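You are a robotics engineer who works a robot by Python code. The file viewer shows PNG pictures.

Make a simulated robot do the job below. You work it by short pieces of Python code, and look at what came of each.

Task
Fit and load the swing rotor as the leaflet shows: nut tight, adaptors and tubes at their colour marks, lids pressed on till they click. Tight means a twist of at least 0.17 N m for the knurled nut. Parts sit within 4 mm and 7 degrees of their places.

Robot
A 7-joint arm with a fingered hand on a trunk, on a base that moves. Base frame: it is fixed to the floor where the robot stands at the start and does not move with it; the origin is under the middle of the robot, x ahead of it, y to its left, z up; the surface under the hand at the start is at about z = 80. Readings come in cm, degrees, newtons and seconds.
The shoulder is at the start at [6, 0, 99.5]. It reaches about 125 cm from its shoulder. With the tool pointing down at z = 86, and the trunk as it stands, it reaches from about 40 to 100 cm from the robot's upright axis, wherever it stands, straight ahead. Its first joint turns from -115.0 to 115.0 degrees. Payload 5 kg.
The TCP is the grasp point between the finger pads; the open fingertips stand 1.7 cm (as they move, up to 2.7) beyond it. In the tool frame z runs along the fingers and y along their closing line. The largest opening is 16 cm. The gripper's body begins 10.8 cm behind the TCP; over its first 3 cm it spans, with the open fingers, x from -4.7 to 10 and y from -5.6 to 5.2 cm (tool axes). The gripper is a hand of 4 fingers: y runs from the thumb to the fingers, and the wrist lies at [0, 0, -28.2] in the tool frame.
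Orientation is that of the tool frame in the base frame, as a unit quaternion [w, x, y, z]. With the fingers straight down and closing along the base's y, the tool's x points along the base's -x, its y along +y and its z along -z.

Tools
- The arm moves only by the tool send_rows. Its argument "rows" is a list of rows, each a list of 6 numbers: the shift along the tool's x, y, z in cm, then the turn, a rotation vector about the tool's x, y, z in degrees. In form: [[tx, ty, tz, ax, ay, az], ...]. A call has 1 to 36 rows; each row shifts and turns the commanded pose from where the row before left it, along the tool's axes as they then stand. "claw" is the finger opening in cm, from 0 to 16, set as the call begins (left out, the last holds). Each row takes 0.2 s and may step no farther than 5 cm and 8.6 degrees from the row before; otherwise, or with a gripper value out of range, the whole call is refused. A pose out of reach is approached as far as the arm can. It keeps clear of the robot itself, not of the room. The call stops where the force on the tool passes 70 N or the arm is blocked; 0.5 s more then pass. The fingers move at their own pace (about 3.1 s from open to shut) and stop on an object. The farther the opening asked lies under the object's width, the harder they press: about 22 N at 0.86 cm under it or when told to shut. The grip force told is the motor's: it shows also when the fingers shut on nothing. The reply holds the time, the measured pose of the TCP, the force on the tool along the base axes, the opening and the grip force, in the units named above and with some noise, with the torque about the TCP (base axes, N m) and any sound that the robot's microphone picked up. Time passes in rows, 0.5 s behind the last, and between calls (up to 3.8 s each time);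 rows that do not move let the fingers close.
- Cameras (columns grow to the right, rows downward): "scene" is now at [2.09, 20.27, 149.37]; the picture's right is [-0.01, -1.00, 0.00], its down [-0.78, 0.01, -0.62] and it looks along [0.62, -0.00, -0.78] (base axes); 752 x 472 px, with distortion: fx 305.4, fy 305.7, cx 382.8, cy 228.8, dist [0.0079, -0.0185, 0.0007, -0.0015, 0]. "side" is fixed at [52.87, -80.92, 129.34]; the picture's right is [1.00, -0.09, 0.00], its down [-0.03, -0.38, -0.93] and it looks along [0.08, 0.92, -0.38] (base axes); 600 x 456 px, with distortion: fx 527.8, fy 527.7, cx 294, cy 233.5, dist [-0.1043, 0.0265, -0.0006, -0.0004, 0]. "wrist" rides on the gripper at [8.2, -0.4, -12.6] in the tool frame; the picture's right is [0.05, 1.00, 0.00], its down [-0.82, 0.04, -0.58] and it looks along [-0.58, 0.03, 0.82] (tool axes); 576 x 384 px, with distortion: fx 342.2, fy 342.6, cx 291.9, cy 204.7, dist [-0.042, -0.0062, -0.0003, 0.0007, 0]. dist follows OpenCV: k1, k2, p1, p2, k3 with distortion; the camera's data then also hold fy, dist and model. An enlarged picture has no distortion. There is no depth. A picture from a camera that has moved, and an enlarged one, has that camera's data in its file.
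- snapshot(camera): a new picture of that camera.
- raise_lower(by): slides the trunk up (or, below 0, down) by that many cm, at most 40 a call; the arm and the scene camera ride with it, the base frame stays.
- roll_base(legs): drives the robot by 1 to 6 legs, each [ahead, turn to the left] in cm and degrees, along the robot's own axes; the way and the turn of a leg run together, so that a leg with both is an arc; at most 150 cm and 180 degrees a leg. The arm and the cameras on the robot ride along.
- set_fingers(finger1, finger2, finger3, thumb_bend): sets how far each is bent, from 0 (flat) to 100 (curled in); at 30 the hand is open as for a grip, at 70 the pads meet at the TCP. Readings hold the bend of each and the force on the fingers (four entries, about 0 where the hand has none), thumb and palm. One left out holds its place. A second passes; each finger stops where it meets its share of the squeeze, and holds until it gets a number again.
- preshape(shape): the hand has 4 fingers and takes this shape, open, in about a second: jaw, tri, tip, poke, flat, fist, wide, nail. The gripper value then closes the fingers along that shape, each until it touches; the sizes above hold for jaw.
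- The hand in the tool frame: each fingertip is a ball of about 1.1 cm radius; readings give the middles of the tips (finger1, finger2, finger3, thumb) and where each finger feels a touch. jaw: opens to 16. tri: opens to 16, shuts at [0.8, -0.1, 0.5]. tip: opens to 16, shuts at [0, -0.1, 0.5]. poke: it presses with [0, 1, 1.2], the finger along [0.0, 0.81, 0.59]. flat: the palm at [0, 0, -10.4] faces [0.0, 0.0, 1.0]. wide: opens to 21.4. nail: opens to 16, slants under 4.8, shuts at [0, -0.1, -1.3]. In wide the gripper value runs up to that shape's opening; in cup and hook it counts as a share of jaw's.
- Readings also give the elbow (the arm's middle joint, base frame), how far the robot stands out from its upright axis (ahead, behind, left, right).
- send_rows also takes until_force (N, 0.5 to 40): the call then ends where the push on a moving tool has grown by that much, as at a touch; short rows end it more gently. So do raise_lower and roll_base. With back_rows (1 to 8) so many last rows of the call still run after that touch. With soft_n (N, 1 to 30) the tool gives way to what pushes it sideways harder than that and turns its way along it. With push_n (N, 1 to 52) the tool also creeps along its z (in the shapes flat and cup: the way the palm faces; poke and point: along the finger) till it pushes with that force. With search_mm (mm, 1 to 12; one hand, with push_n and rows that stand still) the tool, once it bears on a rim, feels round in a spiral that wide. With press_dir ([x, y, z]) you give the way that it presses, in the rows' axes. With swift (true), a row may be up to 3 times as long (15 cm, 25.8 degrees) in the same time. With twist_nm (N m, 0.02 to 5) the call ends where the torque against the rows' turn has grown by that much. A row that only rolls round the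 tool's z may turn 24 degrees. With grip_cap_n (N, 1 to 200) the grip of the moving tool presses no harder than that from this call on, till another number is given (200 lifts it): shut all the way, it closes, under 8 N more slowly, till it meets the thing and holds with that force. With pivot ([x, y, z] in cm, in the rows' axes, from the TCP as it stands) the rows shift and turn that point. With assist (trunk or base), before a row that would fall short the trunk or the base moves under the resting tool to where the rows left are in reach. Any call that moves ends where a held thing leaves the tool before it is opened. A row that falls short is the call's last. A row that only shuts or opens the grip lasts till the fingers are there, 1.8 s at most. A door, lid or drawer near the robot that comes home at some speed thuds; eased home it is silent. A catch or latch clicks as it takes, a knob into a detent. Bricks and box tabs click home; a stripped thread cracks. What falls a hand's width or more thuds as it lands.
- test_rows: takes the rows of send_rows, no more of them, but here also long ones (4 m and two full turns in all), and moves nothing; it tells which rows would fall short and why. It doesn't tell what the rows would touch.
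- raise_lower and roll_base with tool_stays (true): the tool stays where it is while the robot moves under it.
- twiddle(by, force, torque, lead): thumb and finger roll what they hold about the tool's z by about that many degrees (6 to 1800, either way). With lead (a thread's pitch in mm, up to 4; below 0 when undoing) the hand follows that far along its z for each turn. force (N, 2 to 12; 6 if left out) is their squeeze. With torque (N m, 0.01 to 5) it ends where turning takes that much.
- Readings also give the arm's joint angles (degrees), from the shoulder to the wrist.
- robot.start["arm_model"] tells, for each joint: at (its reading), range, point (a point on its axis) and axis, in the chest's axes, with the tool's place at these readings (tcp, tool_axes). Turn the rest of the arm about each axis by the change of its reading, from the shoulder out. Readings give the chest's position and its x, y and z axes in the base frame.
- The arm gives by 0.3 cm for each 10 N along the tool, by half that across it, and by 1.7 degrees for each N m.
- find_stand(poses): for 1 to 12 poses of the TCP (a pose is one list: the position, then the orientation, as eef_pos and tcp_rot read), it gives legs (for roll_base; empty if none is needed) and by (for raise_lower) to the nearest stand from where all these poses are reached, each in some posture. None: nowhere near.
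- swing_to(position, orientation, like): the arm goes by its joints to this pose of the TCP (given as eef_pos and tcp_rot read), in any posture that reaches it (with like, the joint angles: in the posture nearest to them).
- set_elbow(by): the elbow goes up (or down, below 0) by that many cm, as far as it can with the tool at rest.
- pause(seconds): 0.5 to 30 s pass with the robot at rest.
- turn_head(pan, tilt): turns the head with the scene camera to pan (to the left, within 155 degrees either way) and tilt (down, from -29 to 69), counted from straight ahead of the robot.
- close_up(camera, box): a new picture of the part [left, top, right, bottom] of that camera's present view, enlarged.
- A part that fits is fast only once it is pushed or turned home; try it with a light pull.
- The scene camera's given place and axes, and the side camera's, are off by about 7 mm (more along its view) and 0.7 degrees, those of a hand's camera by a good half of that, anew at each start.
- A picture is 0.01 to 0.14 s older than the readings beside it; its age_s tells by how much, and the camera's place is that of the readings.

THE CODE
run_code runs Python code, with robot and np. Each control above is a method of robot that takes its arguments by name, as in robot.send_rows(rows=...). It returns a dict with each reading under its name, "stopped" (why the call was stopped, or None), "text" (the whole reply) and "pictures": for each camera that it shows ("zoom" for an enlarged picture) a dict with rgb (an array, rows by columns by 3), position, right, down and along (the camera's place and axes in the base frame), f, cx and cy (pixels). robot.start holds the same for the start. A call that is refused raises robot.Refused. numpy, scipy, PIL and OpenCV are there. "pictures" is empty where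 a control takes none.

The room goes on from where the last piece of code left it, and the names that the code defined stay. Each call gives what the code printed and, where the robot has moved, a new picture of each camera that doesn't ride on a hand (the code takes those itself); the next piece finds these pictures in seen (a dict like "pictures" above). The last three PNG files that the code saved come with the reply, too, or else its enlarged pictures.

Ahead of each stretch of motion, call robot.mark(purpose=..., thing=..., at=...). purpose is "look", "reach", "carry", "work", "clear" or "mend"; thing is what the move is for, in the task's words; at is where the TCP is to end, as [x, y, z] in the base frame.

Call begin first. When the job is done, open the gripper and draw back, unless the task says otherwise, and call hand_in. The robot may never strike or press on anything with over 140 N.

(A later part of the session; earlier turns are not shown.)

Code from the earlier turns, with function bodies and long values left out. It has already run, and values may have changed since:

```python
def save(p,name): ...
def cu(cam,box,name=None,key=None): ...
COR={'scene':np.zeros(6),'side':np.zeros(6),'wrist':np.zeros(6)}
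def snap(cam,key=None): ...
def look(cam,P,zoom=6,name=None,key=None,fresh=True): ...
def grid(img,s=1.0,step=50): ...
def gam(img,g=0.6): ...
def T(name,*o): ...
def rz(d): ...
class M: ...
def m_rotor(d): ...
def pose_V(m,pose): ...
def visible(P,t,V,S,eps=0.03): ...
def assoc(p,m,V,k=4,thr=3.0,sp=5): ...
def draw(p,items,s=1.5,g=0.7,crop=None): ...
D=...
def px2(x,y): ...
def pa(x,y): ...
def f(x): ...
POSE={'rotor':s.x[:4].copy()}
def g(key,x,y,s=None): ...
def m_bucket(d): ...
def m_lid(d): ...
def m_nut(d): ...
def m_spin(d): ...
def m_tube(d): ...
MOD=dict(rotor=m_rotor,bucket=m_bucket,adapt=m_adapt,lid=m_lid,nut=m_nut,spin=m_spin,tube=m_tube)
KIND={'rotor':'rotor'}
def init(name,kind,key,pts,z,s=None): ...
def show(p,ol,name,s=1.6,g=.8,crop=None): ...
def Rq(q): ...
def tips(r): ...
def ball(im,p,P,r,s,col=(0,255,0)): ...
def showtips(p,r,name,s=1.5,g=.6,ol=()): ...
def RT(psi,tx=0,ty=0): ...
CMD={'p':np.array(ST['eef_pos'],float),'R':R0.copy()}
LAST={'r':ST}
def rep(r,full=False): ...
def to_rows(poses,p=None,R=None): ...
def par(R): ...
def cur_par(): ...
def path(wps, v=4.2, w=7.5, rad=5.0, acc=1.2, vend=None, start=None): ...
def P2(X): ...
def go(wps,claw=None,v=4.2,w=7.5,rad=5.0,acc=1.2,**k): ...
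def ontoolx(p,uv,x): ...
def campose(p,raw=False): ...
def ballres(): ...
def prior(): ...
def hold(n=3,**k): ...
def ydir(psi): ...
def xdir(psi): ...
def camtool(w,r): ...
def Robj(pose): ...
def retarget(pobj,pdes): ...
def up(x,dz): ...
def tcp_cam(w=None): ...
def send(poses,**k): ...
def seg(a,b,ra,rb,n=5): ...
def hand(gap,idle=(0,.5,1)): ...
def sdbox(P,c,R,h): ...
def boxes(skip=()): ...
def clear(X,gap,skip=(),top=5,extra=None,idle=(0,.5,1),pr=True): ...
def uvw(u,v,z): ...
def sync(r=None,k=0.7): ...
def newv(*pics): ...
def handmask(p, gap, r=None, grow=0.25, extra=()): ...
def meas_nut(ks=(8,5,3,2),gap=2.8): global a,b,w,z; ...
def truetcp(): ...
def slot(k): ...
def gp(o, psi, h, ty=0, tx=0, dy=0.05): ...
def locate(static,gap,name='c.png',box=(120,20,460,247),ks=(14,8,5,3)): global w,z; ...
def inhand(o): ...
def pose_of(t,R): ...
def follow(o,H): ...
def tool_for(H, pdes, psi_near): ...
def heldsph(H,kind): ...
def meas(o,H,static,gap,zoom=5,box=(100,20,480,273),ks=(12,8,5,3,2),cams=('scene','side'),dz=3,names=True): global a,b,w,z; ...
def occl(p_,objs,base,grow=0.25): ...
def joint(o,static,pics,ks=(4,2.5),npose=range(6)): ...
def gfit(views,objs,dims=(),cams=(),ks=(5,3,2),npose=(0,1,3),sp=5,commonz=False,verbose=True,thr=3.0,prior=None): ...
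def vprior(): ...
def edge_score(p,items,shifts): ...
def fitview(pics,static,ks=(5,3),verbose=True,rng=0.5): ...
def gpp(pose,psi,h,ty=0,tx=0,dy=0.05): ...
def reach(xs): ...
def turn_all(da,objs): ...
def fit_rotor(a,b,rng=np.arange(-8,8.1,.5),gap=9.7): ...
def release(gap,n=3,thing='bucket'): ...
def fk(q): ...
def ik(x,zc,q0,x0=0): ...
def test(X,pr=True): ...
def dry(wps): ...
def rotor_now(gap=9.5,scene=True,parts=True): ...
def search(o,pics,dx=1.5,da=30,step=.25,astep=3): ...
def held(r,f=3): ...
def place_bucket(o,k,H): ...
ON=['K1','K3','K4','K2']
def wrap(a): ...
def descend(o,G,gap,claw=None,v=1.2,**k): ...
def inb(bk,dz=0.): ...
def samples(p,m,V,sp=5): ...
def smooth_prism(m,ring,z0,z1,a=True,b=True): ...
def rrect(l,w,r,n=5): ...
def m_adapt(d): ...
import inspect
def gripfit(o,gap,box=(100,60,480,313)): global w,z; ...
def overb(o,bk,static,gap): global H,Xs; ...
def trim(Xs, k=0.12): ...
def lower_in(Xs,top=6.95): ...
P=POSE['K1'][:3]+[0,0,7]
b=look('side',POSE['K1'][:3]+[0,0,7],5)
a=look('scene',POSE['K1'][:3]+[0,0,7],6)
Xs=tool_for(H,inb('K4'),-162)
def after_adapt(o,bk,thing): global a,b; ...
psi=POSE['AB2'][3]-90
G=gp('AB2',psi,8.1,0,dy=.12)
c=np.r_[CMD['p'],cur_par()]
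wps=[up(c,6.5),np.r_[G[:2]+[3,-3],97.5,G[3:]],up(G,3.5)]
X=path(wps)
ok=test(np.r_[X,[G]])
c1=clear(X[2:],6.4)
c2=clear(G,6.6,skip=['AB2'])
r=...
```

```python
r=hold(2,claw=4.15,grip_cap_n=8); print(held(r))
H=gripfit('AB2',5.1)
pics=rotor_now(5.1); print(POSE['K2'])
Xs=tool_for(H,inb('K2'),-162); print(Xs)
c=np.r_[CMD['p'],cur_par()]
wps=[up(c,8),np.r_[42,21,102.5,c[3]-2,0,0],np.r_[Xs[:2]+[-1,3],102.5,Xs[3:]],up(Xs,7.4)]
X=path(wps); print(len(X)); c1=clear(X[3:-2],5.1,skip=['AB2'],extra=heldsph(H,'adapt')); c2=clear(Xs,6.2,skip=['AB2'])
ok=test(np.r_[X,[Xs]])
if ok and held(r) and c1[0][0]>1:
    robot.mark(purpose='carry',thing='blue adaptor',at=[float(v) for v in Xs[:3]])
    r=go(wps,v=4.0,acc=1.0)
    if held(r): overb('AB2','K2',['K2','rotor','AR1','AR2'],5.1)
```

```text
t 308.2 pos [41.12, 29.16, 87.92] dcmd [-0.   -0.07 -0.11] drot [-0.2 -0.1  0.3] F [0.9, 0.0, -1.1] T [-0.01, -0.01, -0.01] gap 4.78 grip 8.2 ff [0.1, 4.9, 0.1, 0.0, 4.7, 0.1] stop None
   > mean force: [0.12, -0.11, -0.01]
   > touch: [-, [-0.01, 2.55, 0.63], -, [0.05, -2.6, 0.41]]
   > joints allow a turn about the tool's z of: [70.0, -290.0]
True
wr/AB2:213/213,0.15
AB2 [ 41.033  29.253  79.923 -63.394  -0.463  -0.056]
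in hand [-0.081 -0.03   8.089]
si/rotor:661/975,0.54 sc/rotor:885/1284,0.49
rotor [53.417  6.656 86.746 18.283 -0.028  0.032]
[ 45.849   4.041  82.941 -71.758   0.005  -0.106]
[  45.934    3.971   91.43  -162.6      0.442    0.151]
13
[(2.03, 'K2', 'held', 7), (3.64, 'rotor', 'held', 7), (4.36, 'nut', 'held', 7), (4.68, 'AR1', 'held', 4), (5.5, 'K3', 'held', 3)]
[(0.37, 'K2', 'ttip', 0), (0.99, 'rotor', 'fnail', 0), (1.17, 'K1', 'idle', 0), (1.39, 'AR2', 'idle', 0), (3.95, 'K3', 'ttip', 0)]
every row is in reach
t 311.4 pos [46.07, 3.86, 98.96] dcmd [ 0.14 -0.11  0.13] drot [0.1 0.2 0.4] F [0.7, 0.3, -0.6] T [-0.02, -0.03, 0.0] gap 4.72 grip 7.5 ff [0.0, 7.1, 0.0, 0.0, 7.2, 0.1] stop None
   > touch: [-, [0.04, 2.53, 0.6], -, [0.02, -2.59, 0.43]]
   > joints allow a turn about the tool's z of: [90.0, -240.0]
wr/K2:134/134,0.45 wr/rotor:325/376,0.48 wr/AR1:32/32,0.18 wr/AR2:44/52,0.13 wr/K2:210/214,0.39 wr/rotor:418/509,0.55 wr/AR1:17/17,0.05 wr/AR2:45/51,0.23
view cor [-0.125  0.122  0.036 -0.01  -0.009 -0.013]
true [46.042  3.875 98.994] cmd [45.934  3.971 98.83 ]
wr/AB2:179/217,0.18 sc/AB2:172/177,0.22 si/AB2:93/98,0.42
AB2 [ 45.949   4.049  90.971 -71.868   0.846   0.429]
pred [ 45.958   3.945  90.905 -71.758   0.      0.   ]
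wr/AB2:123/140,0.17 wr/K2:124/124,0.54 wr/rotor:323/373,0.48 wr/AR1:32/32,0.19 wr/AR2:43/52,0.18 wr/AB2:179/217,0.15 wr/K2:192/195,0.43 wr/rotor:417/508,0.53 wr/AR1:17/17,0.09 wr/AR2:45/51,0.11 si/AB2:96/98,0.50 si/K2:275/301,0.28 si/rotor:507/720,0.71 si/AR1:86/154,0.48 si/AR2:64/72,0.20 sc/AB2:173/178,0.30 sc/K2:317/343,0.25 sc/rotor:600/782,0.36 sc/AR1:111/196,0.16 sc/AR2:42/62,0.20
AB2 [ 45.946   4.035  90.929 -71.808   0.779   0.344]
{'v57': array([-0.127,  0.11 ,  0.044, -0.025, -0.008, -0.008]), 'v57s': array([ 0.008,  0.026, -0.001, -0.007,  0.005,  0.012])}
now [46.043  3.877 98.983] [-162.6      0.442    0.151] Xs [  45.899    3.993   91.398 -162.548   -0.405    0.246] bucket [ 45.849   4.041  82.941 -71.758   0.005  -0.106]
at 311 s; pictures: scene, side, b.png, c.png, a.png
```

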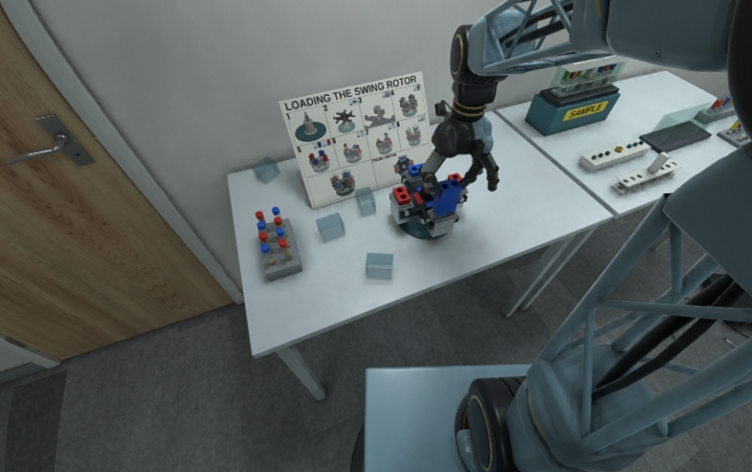

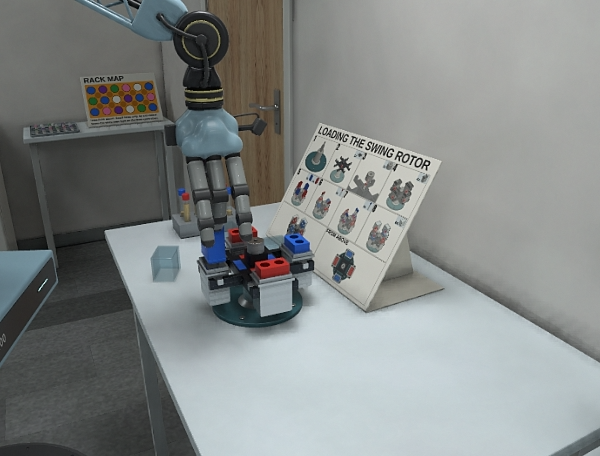

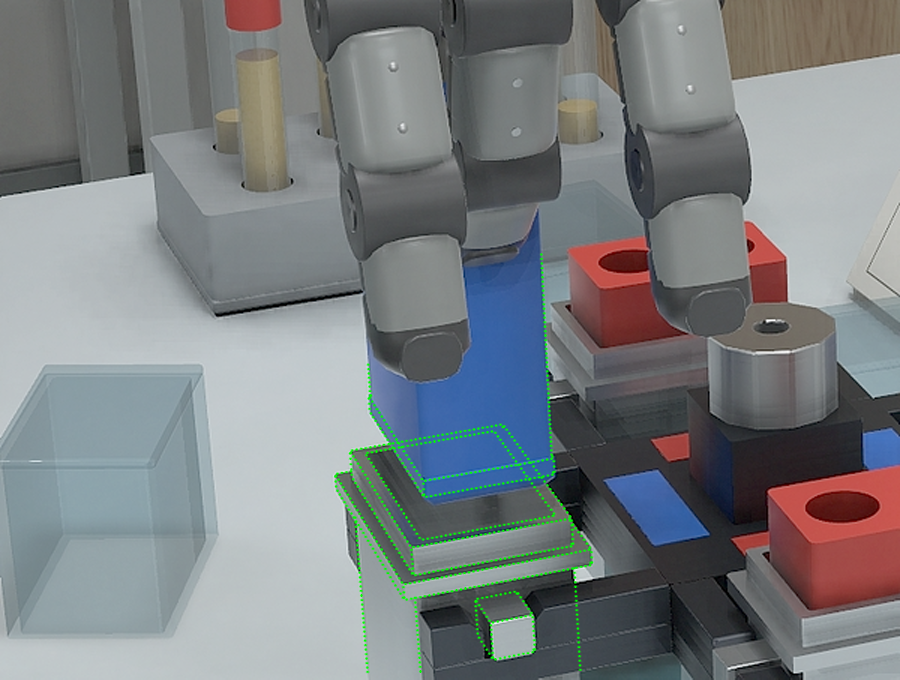

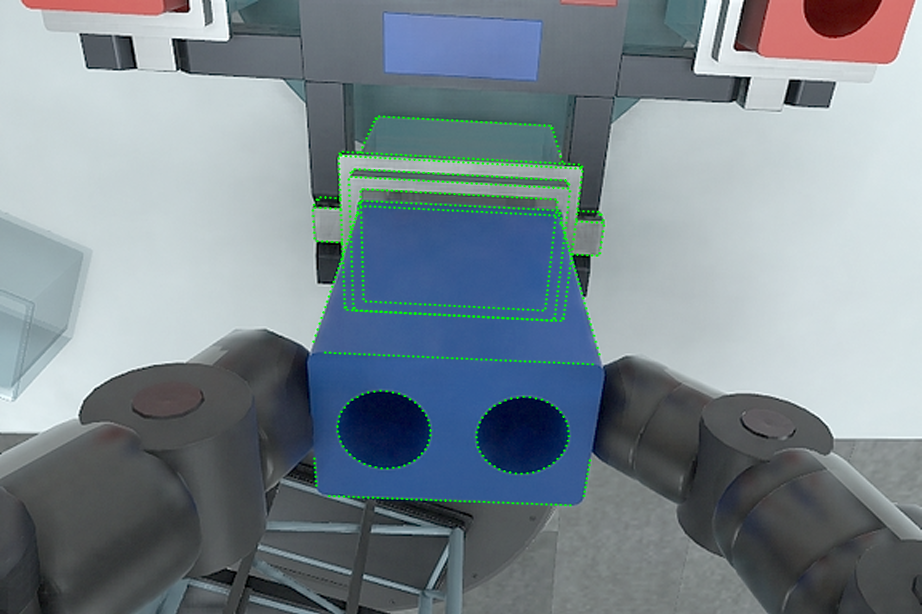

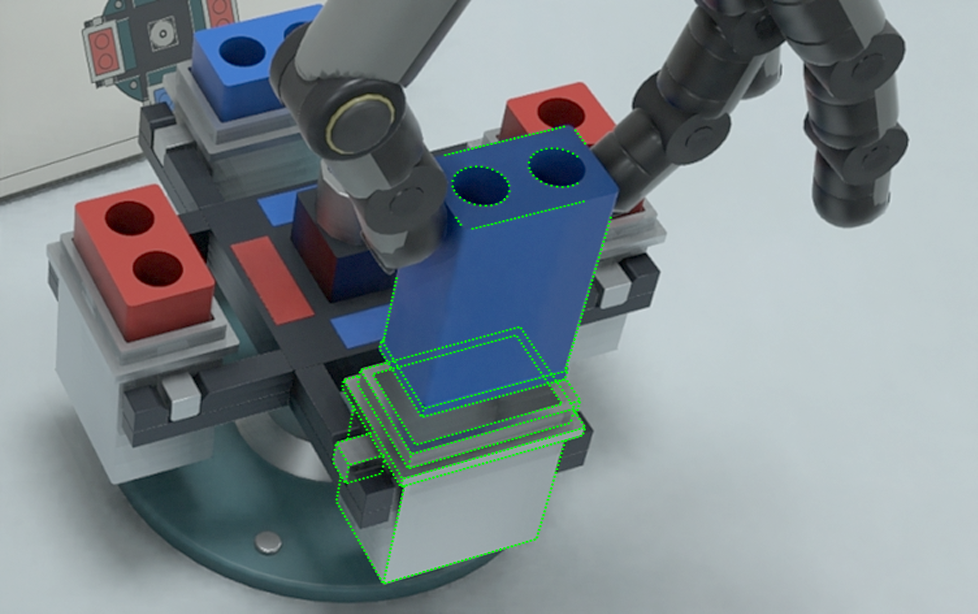

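```python
r=lower_in(Xs)
if CMD['p'][2]-Xs[2]<0.35: after_adapt('AB2','K2','blue adaptor')
```

```text
t 312.9 pos [46.11, 4.0, 97.15] dcmd [ 0.14  0.07 -0.15] drot [ 0.1 -0.  -0.3] F [-0.3, -0.8, -0.4] T [0.0, 0.01, -0.01] gap 4.72 grip 7.7 ff [0.0, 7.1, 0.0, 0.0, 7.3, 0.0] stop None
   > touch: [-, [0.06, 2.56, 0.64], -, [-0.04, -2.65, 0.48]]
   > joints allow a turn about the tool's z of: [90.0, -250.0]
t 316.3 pos [45.99, 3.98, 91.41] dcmd [ 0.02  0.05 -0.03] drot [ 0.1 -0.  -0.3] F [0.2, 1.0, 1.2] T [0.01, 0.01, 0.02] gap 4.73 grip 7.6 ff [0.0, 8.4, 0.1, 0.0, 8.2, 0.0] stop stopped in row 11: the force on the tool changed by as much as was asked; the commanded pose now lies on the row's line, as far along as the tool got
   > touch: [-, [-0.06, 2.44, 0.71], -, [0.07, -2.69, 0.53]]
   > joints allow a turn about the tool's z of: [90.0, -250.0]
   > stopped in row 11: the force on the tool changed by as much as was asked; the commanded pose now lies on the row's line, as far along as the tool got
left 0.04083635349032022
t 318.1 pos [45.99, 3.99, 91.37] dcmd [ 0.02  0.06 -0.07] drot [ 0.1 -0.  -0.3] F [-0.2, 0.3, 0.9] T [0.0, -0.03, -0.02] gap 6.49 grip 0.1 ff [0.1, 0.0, 0.0, 0.1, 0.1, 0.0] stop None
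   > mean force: [0.01, 0.22, 0.47]
   > joints allow a turn about the tool's z of: [90.0, -250.0]
si/rotor:387/584,0.53 sc/rotor:436/707,0.57
rotor [53.42   6.665 86.746 18.623 -0.028  0.032]
sc/AB2:92/187,0.16 si/AB2:6/92,0.79
AB2 [ 45.663   4.042  83.687 -72.172   0.      0.   ]
at 318 s; pictures: scene, side, b.png, a.png
```

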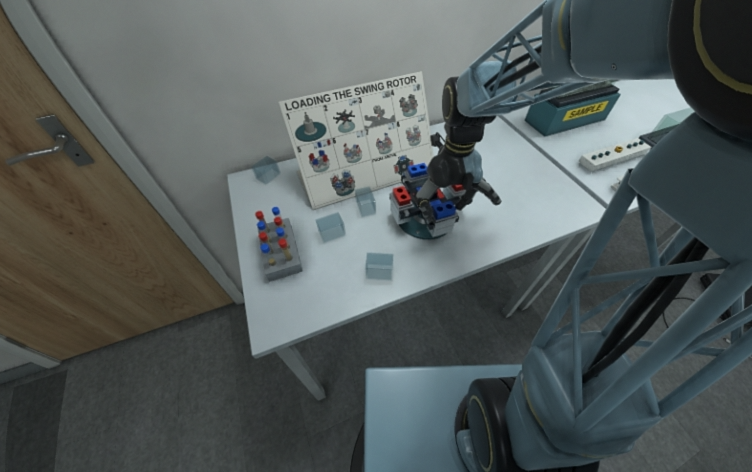

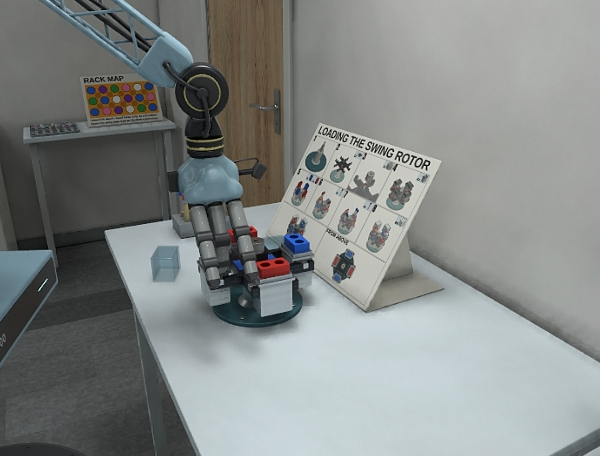

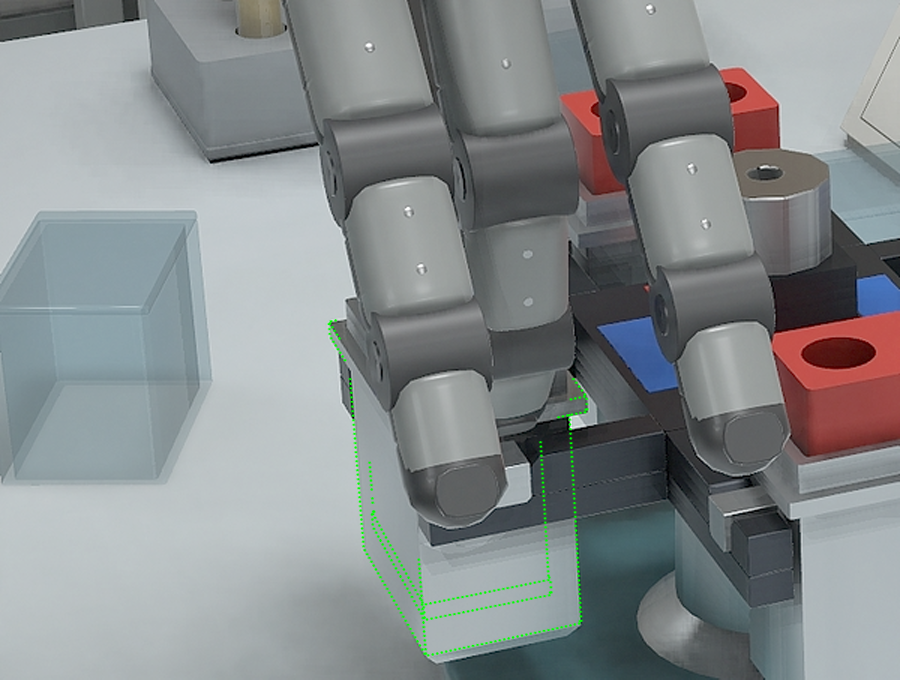

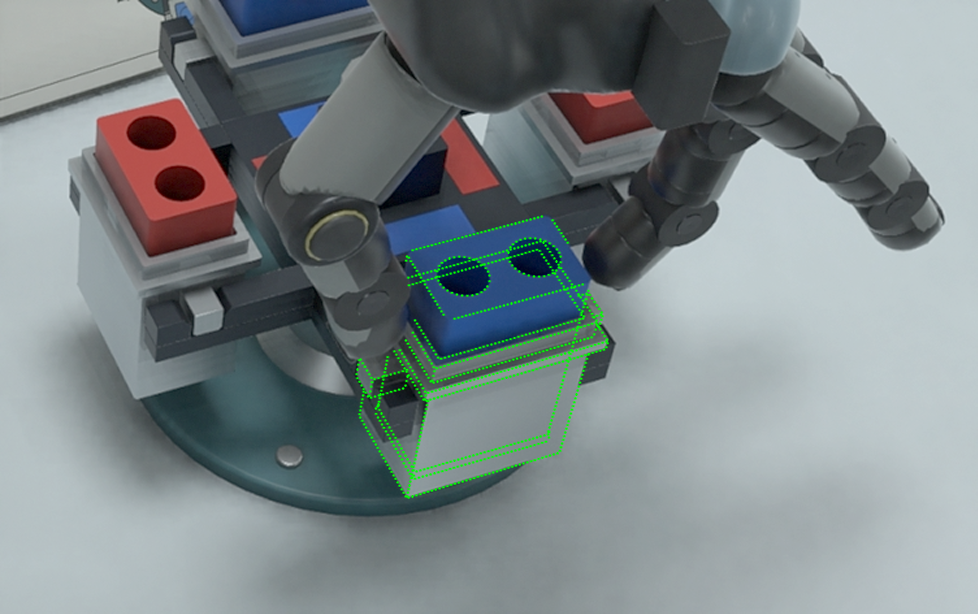

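```python
POSE['AB2']=inb('K2')
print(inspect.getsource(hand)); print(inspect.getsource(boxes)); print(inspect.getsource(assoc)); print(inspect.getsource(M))
P=np.array([41.5,46.4,87])
a=look('scene',P,6); save(a,'a.png')
b=look('side',P,6); save(b,'b.png')
```

```text
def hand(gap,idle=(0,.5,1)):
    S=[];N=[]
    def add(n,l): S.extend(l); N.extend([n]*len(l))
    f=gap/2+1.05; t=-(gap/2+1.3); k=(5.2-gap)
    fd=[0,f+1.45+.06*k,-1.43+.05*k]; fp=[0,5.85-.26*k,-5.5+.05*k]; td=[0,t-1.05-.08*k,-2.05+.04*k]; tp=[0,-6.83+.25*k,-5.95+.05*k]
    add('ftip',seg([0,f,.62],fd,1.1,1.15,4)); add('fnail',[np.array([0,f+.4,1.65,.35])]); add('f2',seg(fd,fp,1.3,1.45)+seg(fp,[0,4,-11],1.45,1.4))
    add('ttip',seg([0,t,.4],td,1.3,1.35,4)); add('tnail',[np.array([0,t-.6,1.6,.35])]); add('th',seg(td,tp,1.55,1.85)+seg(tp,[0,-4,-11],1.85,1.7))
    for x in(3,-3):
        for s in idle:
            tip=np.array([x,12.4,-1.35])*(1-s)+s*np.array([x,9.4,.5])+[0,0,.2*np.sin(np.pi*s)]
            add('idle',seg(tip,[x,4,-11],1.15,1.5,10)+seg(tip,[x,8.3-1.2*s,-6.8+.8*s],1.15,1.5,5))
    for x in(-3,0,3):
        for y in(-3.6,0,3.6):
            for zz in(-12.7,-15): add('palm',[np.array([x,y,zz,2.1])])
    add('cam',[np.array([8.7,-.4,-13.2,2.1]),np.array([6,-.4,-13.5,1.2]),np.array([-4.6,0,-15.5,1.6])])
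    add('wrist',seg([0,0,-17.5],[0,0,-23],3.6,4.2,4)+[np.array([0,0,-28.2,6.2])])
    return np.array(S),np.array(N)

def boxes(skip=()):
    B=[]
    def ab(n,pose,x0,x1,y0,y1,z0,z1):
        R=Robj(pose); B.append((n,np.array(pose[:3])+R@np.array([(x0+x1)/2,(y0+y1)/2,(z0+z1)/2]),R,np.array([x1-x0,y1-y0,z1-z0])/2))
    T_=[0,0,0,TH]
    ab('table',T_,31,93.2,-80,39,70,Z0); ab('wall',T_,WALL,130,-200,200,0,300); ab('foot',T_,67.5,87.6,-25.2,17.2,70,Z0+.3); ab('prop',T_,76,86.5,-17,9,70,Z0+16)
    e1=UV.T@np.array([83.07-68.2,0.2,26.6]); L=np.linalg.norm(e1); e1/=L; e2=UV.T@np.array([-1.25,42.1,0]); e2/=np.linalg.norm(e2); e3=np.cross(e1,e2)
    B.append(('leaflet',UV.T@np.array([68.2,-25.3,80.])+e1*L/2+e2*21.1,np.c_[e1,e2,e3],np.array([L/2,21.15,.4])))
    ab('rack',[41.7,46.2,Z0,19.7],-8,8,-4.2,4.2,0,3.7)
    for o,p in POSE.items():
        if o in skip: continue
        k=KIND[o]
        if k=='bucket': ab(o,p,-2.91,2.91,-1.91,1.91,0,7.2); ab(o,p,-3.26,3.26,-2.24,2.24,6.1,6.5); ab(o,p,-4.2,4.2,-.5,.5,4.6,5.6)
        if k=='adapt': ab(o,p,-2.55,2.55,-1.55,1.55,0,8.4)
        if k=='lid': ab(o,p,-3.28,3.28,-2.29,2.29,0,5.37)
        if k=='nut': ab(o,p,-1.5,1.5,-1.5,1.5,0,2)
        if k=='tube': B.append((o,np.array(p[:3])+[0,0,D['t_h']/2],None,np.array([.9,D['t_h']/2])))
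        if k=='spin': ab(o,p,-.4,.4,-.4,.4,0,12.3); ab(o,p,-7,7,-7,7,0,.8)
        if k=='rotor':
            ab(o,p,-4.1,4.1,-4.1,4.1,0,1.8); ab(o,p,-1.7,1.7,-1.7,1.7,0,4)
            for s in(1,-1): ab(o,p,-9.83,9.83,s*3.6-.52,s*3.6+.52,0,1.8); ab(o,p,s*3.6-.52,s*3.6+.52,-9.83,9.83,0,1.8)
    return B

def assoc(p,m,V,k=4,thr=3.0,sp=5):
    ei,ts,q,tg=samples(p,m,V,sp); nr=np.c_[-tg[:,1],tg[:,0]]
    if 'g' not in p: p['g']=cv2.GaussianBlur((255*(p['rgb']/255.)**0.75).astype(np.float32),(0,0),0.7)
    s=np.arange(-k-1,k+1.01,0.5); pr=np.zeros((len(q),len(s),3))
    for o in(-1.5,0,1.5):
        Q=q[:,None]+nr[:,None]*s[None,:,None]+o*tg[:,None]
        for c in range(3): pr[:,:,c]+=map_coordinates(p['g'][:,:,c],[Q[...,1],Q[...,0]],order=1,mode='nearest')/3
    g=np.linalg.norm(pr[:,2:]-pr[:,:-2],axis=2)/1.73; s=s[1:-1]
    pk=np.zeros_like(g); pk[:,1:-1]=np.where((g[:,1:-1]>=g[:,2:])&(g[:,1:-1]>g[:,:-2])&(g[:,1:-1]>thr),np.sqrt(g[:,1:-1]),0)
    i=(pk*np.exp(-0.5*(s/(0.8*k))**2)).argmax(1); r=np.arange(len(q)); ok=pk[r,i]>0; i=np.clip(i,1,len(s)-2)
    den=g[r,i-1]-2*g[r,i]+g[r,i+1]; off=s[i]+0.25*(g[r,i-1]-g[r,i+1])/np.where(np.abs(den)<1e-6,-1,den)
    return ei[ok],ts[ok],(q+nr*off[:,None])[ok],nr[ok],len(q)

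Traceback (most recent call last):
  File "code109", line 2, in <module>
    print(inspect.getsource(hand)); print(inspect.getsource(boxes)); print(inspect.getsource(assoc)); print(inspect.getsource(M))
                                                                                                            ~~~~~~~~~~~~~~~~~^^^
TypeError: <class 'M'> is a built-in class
at 318 s; pictures: none, as the robot has not moved
```

```python
P=np.array([41.5,46.4,87])
a=look('scene',P,6); save(a,'a.png')
for o,dirs in [('R0',range(-230,-100,10)),('R2',range(-230,-100,10)),('R5',range(-50,90,10)),('R7',range(-50,90,10))]:
    out=[]
    for psi in dirs:
        G=gp(o,psi,10.55-0.75+.51,0,-3,dy=.12)
        cc=clear(G,2.7,skip=[o],pr=False)[0]; out.append((psi,cc[0],cc[1],cc[2]))
    print(o,out)
```

```text
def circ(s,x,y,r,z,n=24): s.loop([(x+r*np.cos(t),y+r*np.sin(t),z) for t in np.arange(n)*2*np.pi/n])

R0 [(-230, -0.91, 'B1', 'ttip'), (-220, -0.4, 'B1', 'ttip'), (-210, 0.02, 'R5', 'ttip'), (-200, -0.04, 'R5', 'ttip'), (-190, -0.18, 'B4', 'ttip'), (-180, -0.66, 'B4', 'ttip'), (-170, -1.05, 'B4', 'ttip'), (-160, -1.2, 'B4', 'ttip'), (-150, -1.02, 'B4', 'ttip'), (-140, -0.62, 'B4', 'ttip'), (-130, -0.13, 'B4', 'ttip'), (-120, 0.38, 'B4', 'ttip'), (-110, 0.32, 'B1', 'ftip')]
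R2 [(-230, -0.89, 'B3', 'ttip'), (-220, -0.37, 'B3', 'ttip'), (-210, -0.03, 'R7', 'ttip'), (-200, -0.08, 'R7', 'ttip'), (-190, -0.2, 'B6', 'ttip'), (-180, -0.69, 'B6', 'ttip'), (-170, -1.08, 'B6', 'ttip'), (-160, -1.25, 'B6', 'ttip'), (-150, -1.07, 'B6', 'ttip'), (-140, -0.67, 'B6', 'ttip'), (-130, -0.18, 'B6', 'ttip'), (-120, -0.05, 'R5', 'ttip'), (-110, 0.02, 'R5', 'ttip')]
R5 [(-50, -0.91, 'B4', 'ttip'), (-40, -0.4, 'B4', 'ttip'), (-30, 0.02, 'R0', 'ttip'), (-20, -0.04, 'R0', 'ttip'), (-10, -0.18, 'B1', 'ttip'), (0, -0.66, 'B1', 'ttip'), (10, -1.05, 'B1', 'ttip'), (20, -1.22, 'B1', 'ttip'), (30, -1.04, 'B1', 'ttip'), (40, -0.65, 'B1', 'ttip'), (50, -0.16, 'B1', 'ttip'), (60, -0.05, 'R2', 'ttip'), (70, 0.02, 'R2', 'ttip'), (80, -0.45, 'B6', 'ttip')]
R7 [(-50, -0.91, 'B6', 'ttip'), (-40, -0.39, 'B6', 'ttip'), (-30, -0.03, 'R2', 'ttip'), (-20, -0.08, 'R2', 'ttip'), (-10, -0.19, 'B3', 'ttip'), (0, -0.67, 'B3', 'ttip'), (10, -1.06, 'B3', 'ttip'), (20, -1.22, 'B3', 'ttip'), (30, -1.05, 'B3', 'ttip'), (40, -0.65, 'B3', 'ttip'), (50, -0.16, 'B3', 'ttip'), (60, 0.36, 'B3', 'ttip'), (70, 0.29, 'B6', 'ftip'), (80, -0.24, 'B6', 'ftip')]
at 318 s; pictures: a.png
```

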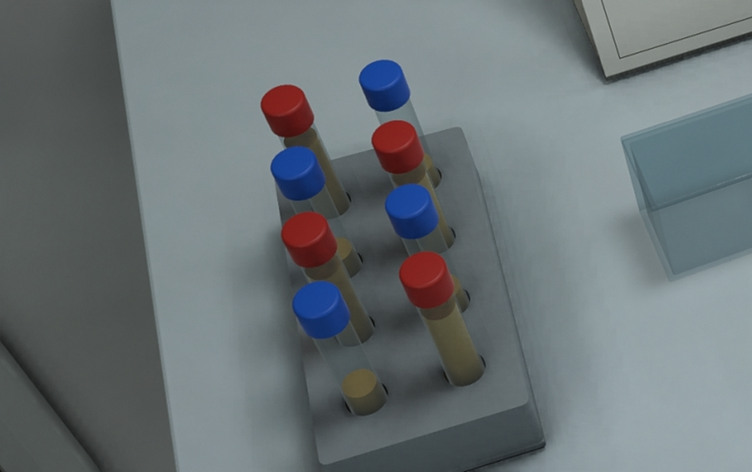

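```python
TH_=10.64-0.7+.51   # TCP height over the tube's nominal bottom
def gt(o,psi,tx=-3,ty=0): 
    top=POSE[o][:3]+Robj(POSE[o])@[0,0,D['t_h']-0.7]; R=RT(psi,tx,ty); return np.r_[top-R@np.array([0,-.12,0.51]),psi,tx,ty]
for k in POSE:
    if KIND[k]=='tube': POSE[k][2]=90.54-D['t_h']
G=gt('R0',-117); print(G); clear(G,2.55,skip=['R0'])
c=np.r_[CMD['p'],cur_par()]
w1=up(c,4.5)
wps=[np.r_[c[:2]+[-1,4],98,c[3:]],np.r_[G[:2]+[1,-4],97,G[3:]],up(G,3.0)]
X=path(wps,start=w1); ok=test(np.r_[path([w1]),X,[G]]); c1=clear(X,4)
if ok and c1[0][0]>0.5:
    r=go([w1],v=2.5,acc=1.0,until_force=4)
    if r['stopped'] is None:
        robot.mark(purpose='reach',thing='red tube',at=[float(v) for v in G[:3]])
        r=go(wps,claw=2.55)
        w=snap('wrist'); z=cu('wrist',[140,40,440,240]); save(w,'a.png'); save(z,'c.png')
        b=look('side',POSE['R0'][:3]+[2,0,8],6); save(b,'b.png')
```

```text
[  37.209   42.647   90.356 -117.      -3.       0.   ]
[(0.54, 'B4', 'ttip', 0), (0.65, 'B1', 'ftip', 0), (2.58, 'R2', 'idle', 0), (3.11, 'B3', 'idle', 0), (3.54, 'R5', 'ttip', 0)]
every row is in reach
[(1.62, 'B4', 'ttip', 13), (1.89, 'B1', 'ftip', 13), (1.9, 'R0', 'ttip', 13), (2.58, 'AB2', 'fnail', 0), (3.67, 'nut', 'idle', 3)]
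t 320.3 pos [45.98, 3.71, 95.91] dcmd [ 0.01 -0.22 -0.03] drot [ 0.1 -0.  -0.3] F [-0.7, -0.4, -0.1] T [-0.01, 0.0, -0.01] gap 6.49 grip 0.1 ff [0.0, 0.1, 0.0, 0.1, 0.1, 0.0] stop None
   > joints allow a turn about the tool's z of: [90.0, -250.0]
t 323.5 pos [37.19, 42.54, 93.25] dcmd [-0.02 -0.11 -0.11] drot [-0.1  0.   0.1] F [-0.2, 0.4, 0.4] T [0.01, 0.02, 0.0] gap 2.54 grip 0.1 ff [0.1, 0.0, 0.0, 0.1, 0.0, 0.0] stop None
   > joints allow a turn about the tool's z of: [0.0, -310.0]
at 324 s; pictures: scene, side, a.png, c.png, b.png
```

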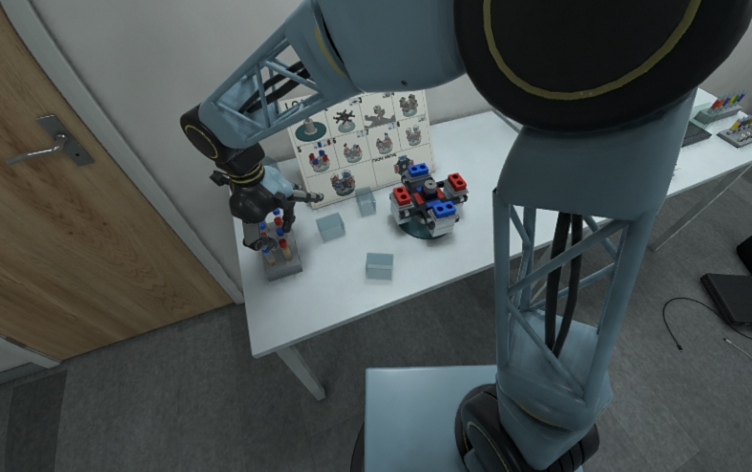

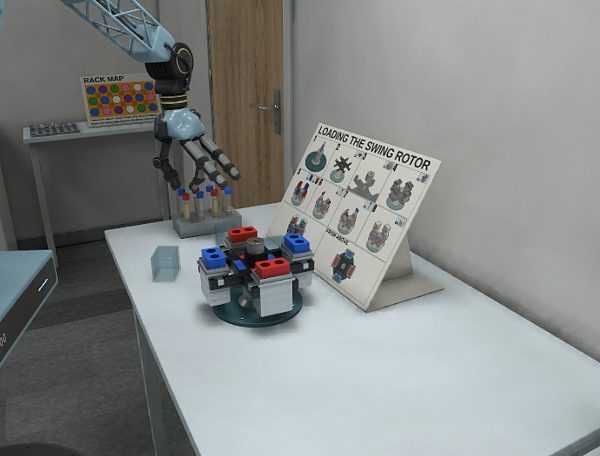

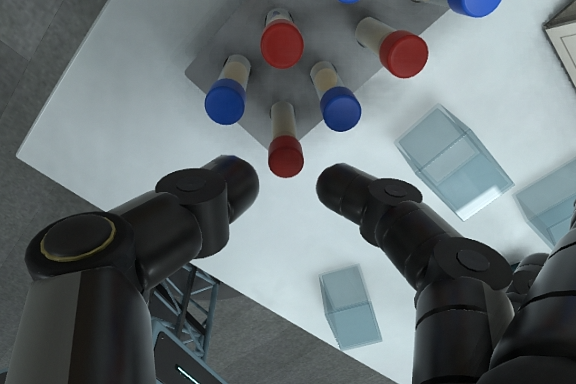

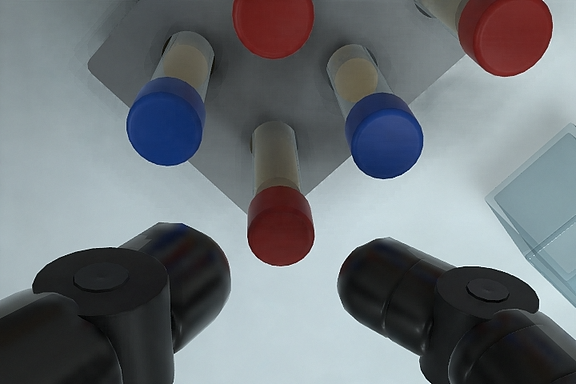

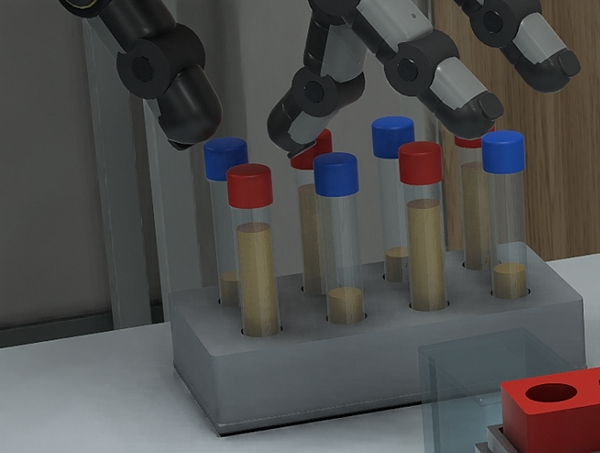

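```python
print(LAST['r']['joint angles'])
def ring(r,n=24): return [(r*np.cos(t),r*np.sin(t)) for t in np.arange(n)*2*np.pi/n]
D.update(t_br=0.78,t_lr=0.68,t_lvR=8.2,t_lvB=4.8,t_z0=4.0)
def m_tube_(d,lv):
    m=M(); zc=d['t_h']-d['t_c']
    smooth_prism(m,ring(d['t_r']),zc,d['t_h']-.08)
    n=len(m.S)
    smooth_prism(m,ring(d['t_br']),max(lv+.3,d['t_z0']),zc,a=False,b=False); m.S=m.S[:n]
    smooth_prism(m,ring(d['t_lr']),d['t_z0'],lv,a=False,b=True)
    return m.done()
MOD['tubeR']=lambda d:m_tube_(d,d['t_lvR']); MOD['tubeB']=lambda d:m_tube_(d,d['t_lvB'])
TUBES=['R0','B1','R2','B3','B4','R5','B6','R7']
for k in TUBES: KIND[k]='tube'+k[0]
_boxes=boxes
def boxes(skip=()):
    B=_boxes(skip)
    for o in TUBES:
        if o in skip: continue
        p=POSE[o]; top=p[:3]+Robj(p)@[0,0,D['t_h']]
        B.append((o,top-[0,0,D['t_h']/2],None,np.array([.9,D['t_h']/2])))
    return B
w=snap('wrist'); z=cu('wrist',[170,0,470,200]); b=look('side',POSE['R0'][:3]+[4,2,7],6); a=look('scene',POSE['R0'][:3]+[3,2,7],6)
for p_ in(w,z,a,b): handmask(p_,2.55)
show(z,TUBES,'c.png',1.8,.7); show(b,TUBES,'b.png',1.8,.7); show(a,TUBES,'a.png',1.4,.7)
```

```text
[-26.7, 15.0, 27.0, 110.5, -11.9, 56.1, 86.5]
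at 324 s; pictures: c.png, b.png, a.png
```

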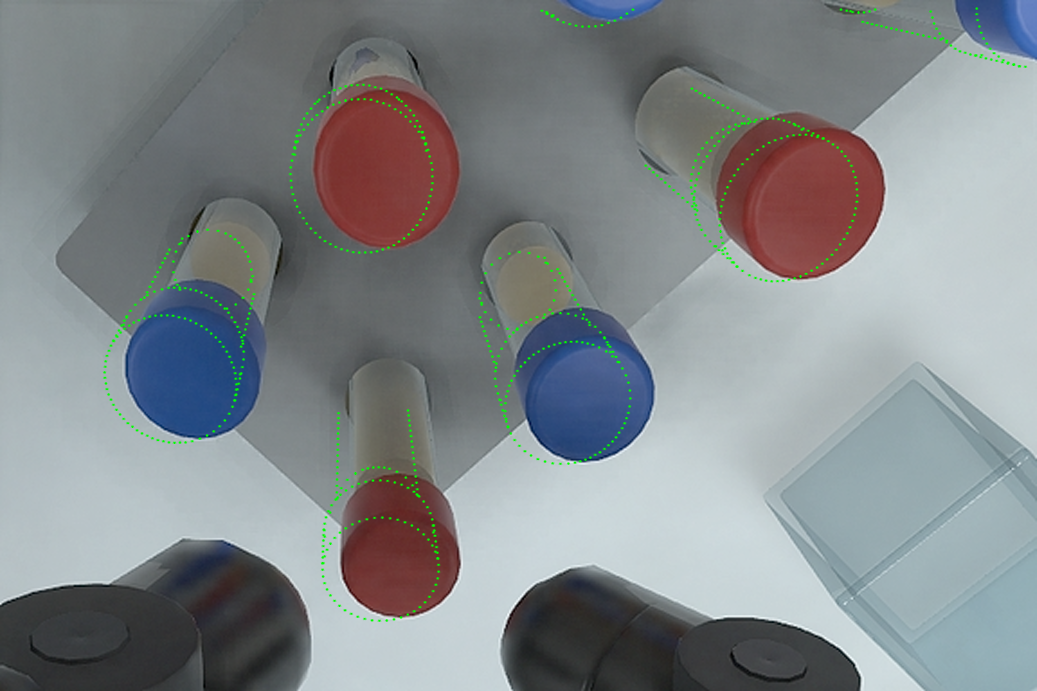

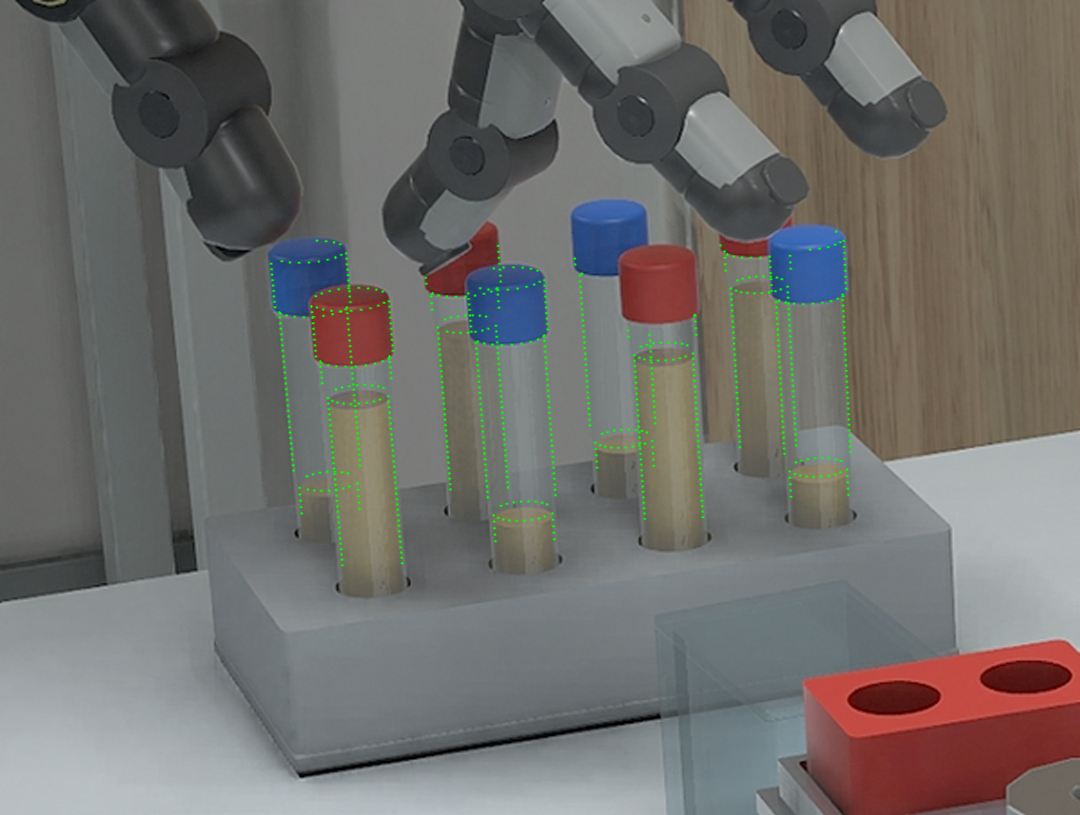

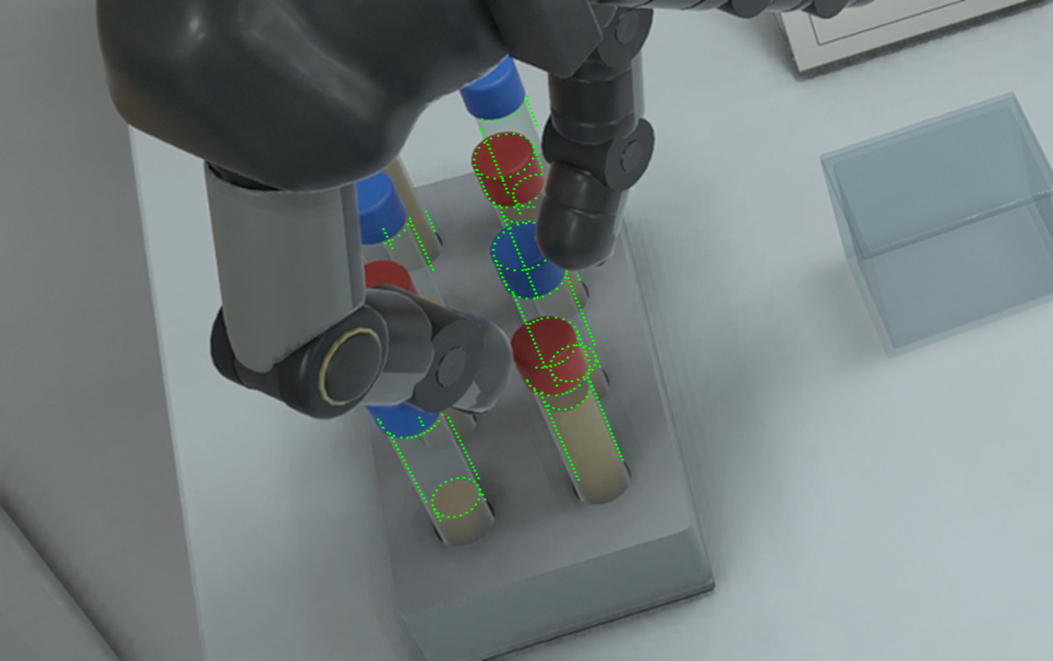

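```python
print([ (j['range']) for j in robot.start['arm_model']['joints']] if 'joints' in robot.start['arm_model'] else robot.start['arm_model'].keys())
D['t_lvR']=8.1; D['t_lvB']=4.7
near=['R0','B1','B4','R5','R2']
locate(near,2.55,box=(170,0,470,200),name=None)
for p_ in(a,b): p_.pop('vid',None)
gfit([(z,near),(b,['R0','B1','R2','B3']),(a,['R0','B4'])],[],dims=['t_r','t_br','t_lr','t_c','t_lvR','t_lvB'],cams=[z['vid']],ks=(3,2),prior=vprior)
print({k:round(D[k],3) for k in D if k.startswith('t_')}, COR[z['vid']])
CMD['p']=truetcp()[0]; print(CMD['p'],G)
show(z,near,'c.png',1.8,.7)
```

```text
dict_keys(['at', 'range', 'point', 'axis', 'slides', 'tcp', 'tool_axes'])
wr/R0:59/62,0.63 wr/B1:72/74,0.36 wr/B4:65/66,0.39 wr/R5:40/40,0.56 wr/R2:59/59,0.68 wr/R0:70/75,0.89 wr/B1:81/82,0.47 wr/B4:74/81,0.93 wr/R5:76/76,0.69 wr/R2:88/94,0.86
view cor [-0.292  0.053  0.099 -0.011 -0.006 -0.062]
true [37.088 42.633 93.108] cmd [37.209 42.647 93.356] read [37.19, 42.54, 93.25] rot err [ 0.13  -0.184 -0.002]
wr/R0:68/74,0.41 wr/B1:83/84,0.32 wr/B4:72/80,0.23 wr/R5:76/76,0.30 wr/R2:88/93,0.58 si/R0:92/98,0.36 si/B1:54/91,0.42 si/R2:58/58,0.26 si/B3:72/79,0.19 sc/R0:58/75,1.10 sc/B4:33/60,0.76
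{'t_r': np.float64(0.896), 't_h': 10.55, 't_c': np.float64(1.377), 't_br': np.float64(0.775), 't_lr': np.float64(0.682), 't_lvR': np.float64(8.063), 't_lvB': np.float64(4.651), 't_z0': 4.0} [-0.296  0.07   0.026  0.001  0.01  -0.105]
[37.097 42.663 93.176] [  37.209   42.647   90.356 -117.      -3.       0.   ]
at 324 s; pictures: c.png
```

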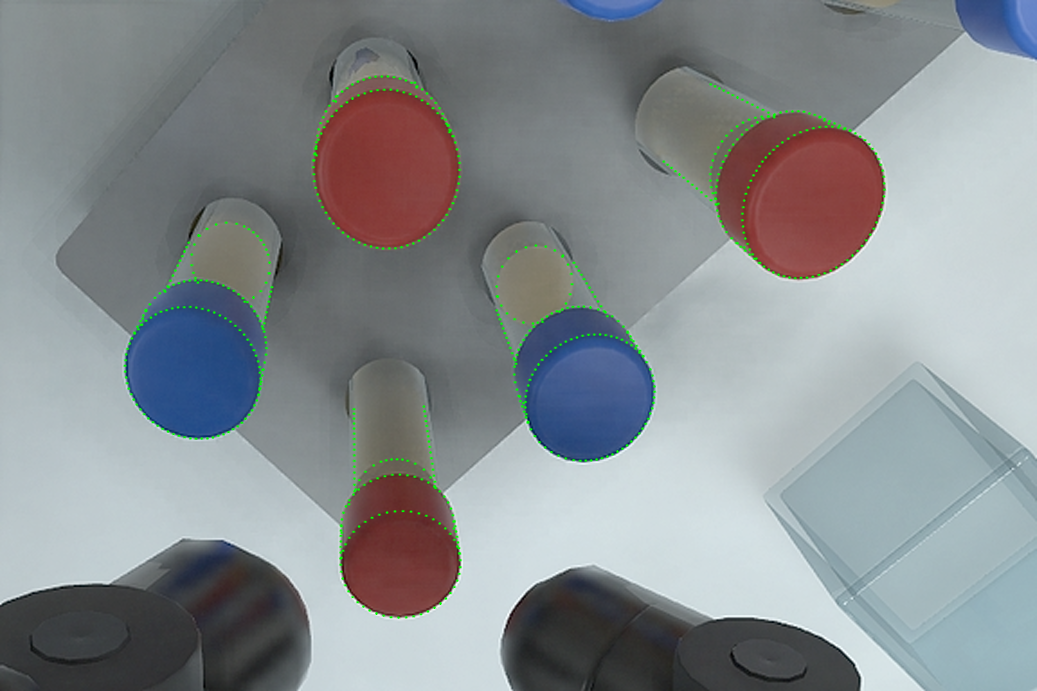

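```python
def tdesc(o,G,near,gap=2.55):
    r=go([trim(G)],v=1.0,acc=.4,until_force=2.5)
    locate(near,gap,name=None,box=(150,40,450,240)); d=CMD['p']-G[:3]; e=np.array([d@xdir(G[3]),d@ydir(G[3]),d[2]]); print('err lateral/along/up',e); showtips(z,r,'c.png',1.6,ol=near); return r,e
r,e=tdesc('R0',G,near)
b=look('side',POSE['R0'][:3]+[2,0,8],6); save(b,'b.png')
```

```text
t 325.4 pos [37.28, 42.47, 90.47] dcmd [ 0.13 -0.18  0.11] drot [-0.  -0.1  0.1] F [-0.4, 0.2, 0.1] T [0.01, -0.01, 0.01] gap 2.54 grip 0.0 ff [0.0, 0.1, 0.0, 0.1, 0.0, 0.0] stop None
   > joints allow a turn about the tool's z of: [0.0, -300.0]
wr/R0:67/68,0.39 wr/B1:71/77,0.19 wr/B4:73/76,0.33 wr/R5:40/40,0.43 wr/R2:64/65,0.22 wr/R0:82/90,0.42 wr/B1:115/121,0.44 wr/B4:111/124,0.23 wr/R5:47/47,0.52 wr/R2:81/86,0.60
view cor [-0.342 -0.024  0.021  0.007  0.016 -0.107]
true [37.115 42.621 90.45 ] cmd [37.153 42.655 90.356] read [37.28, 42.47, 90.47] rot err [0.192 0.017 0.008]
err lateral/along/up [-0.066 -0.071  0.095]
at 325 s; pictures: scene, side, c.png, b.png
```

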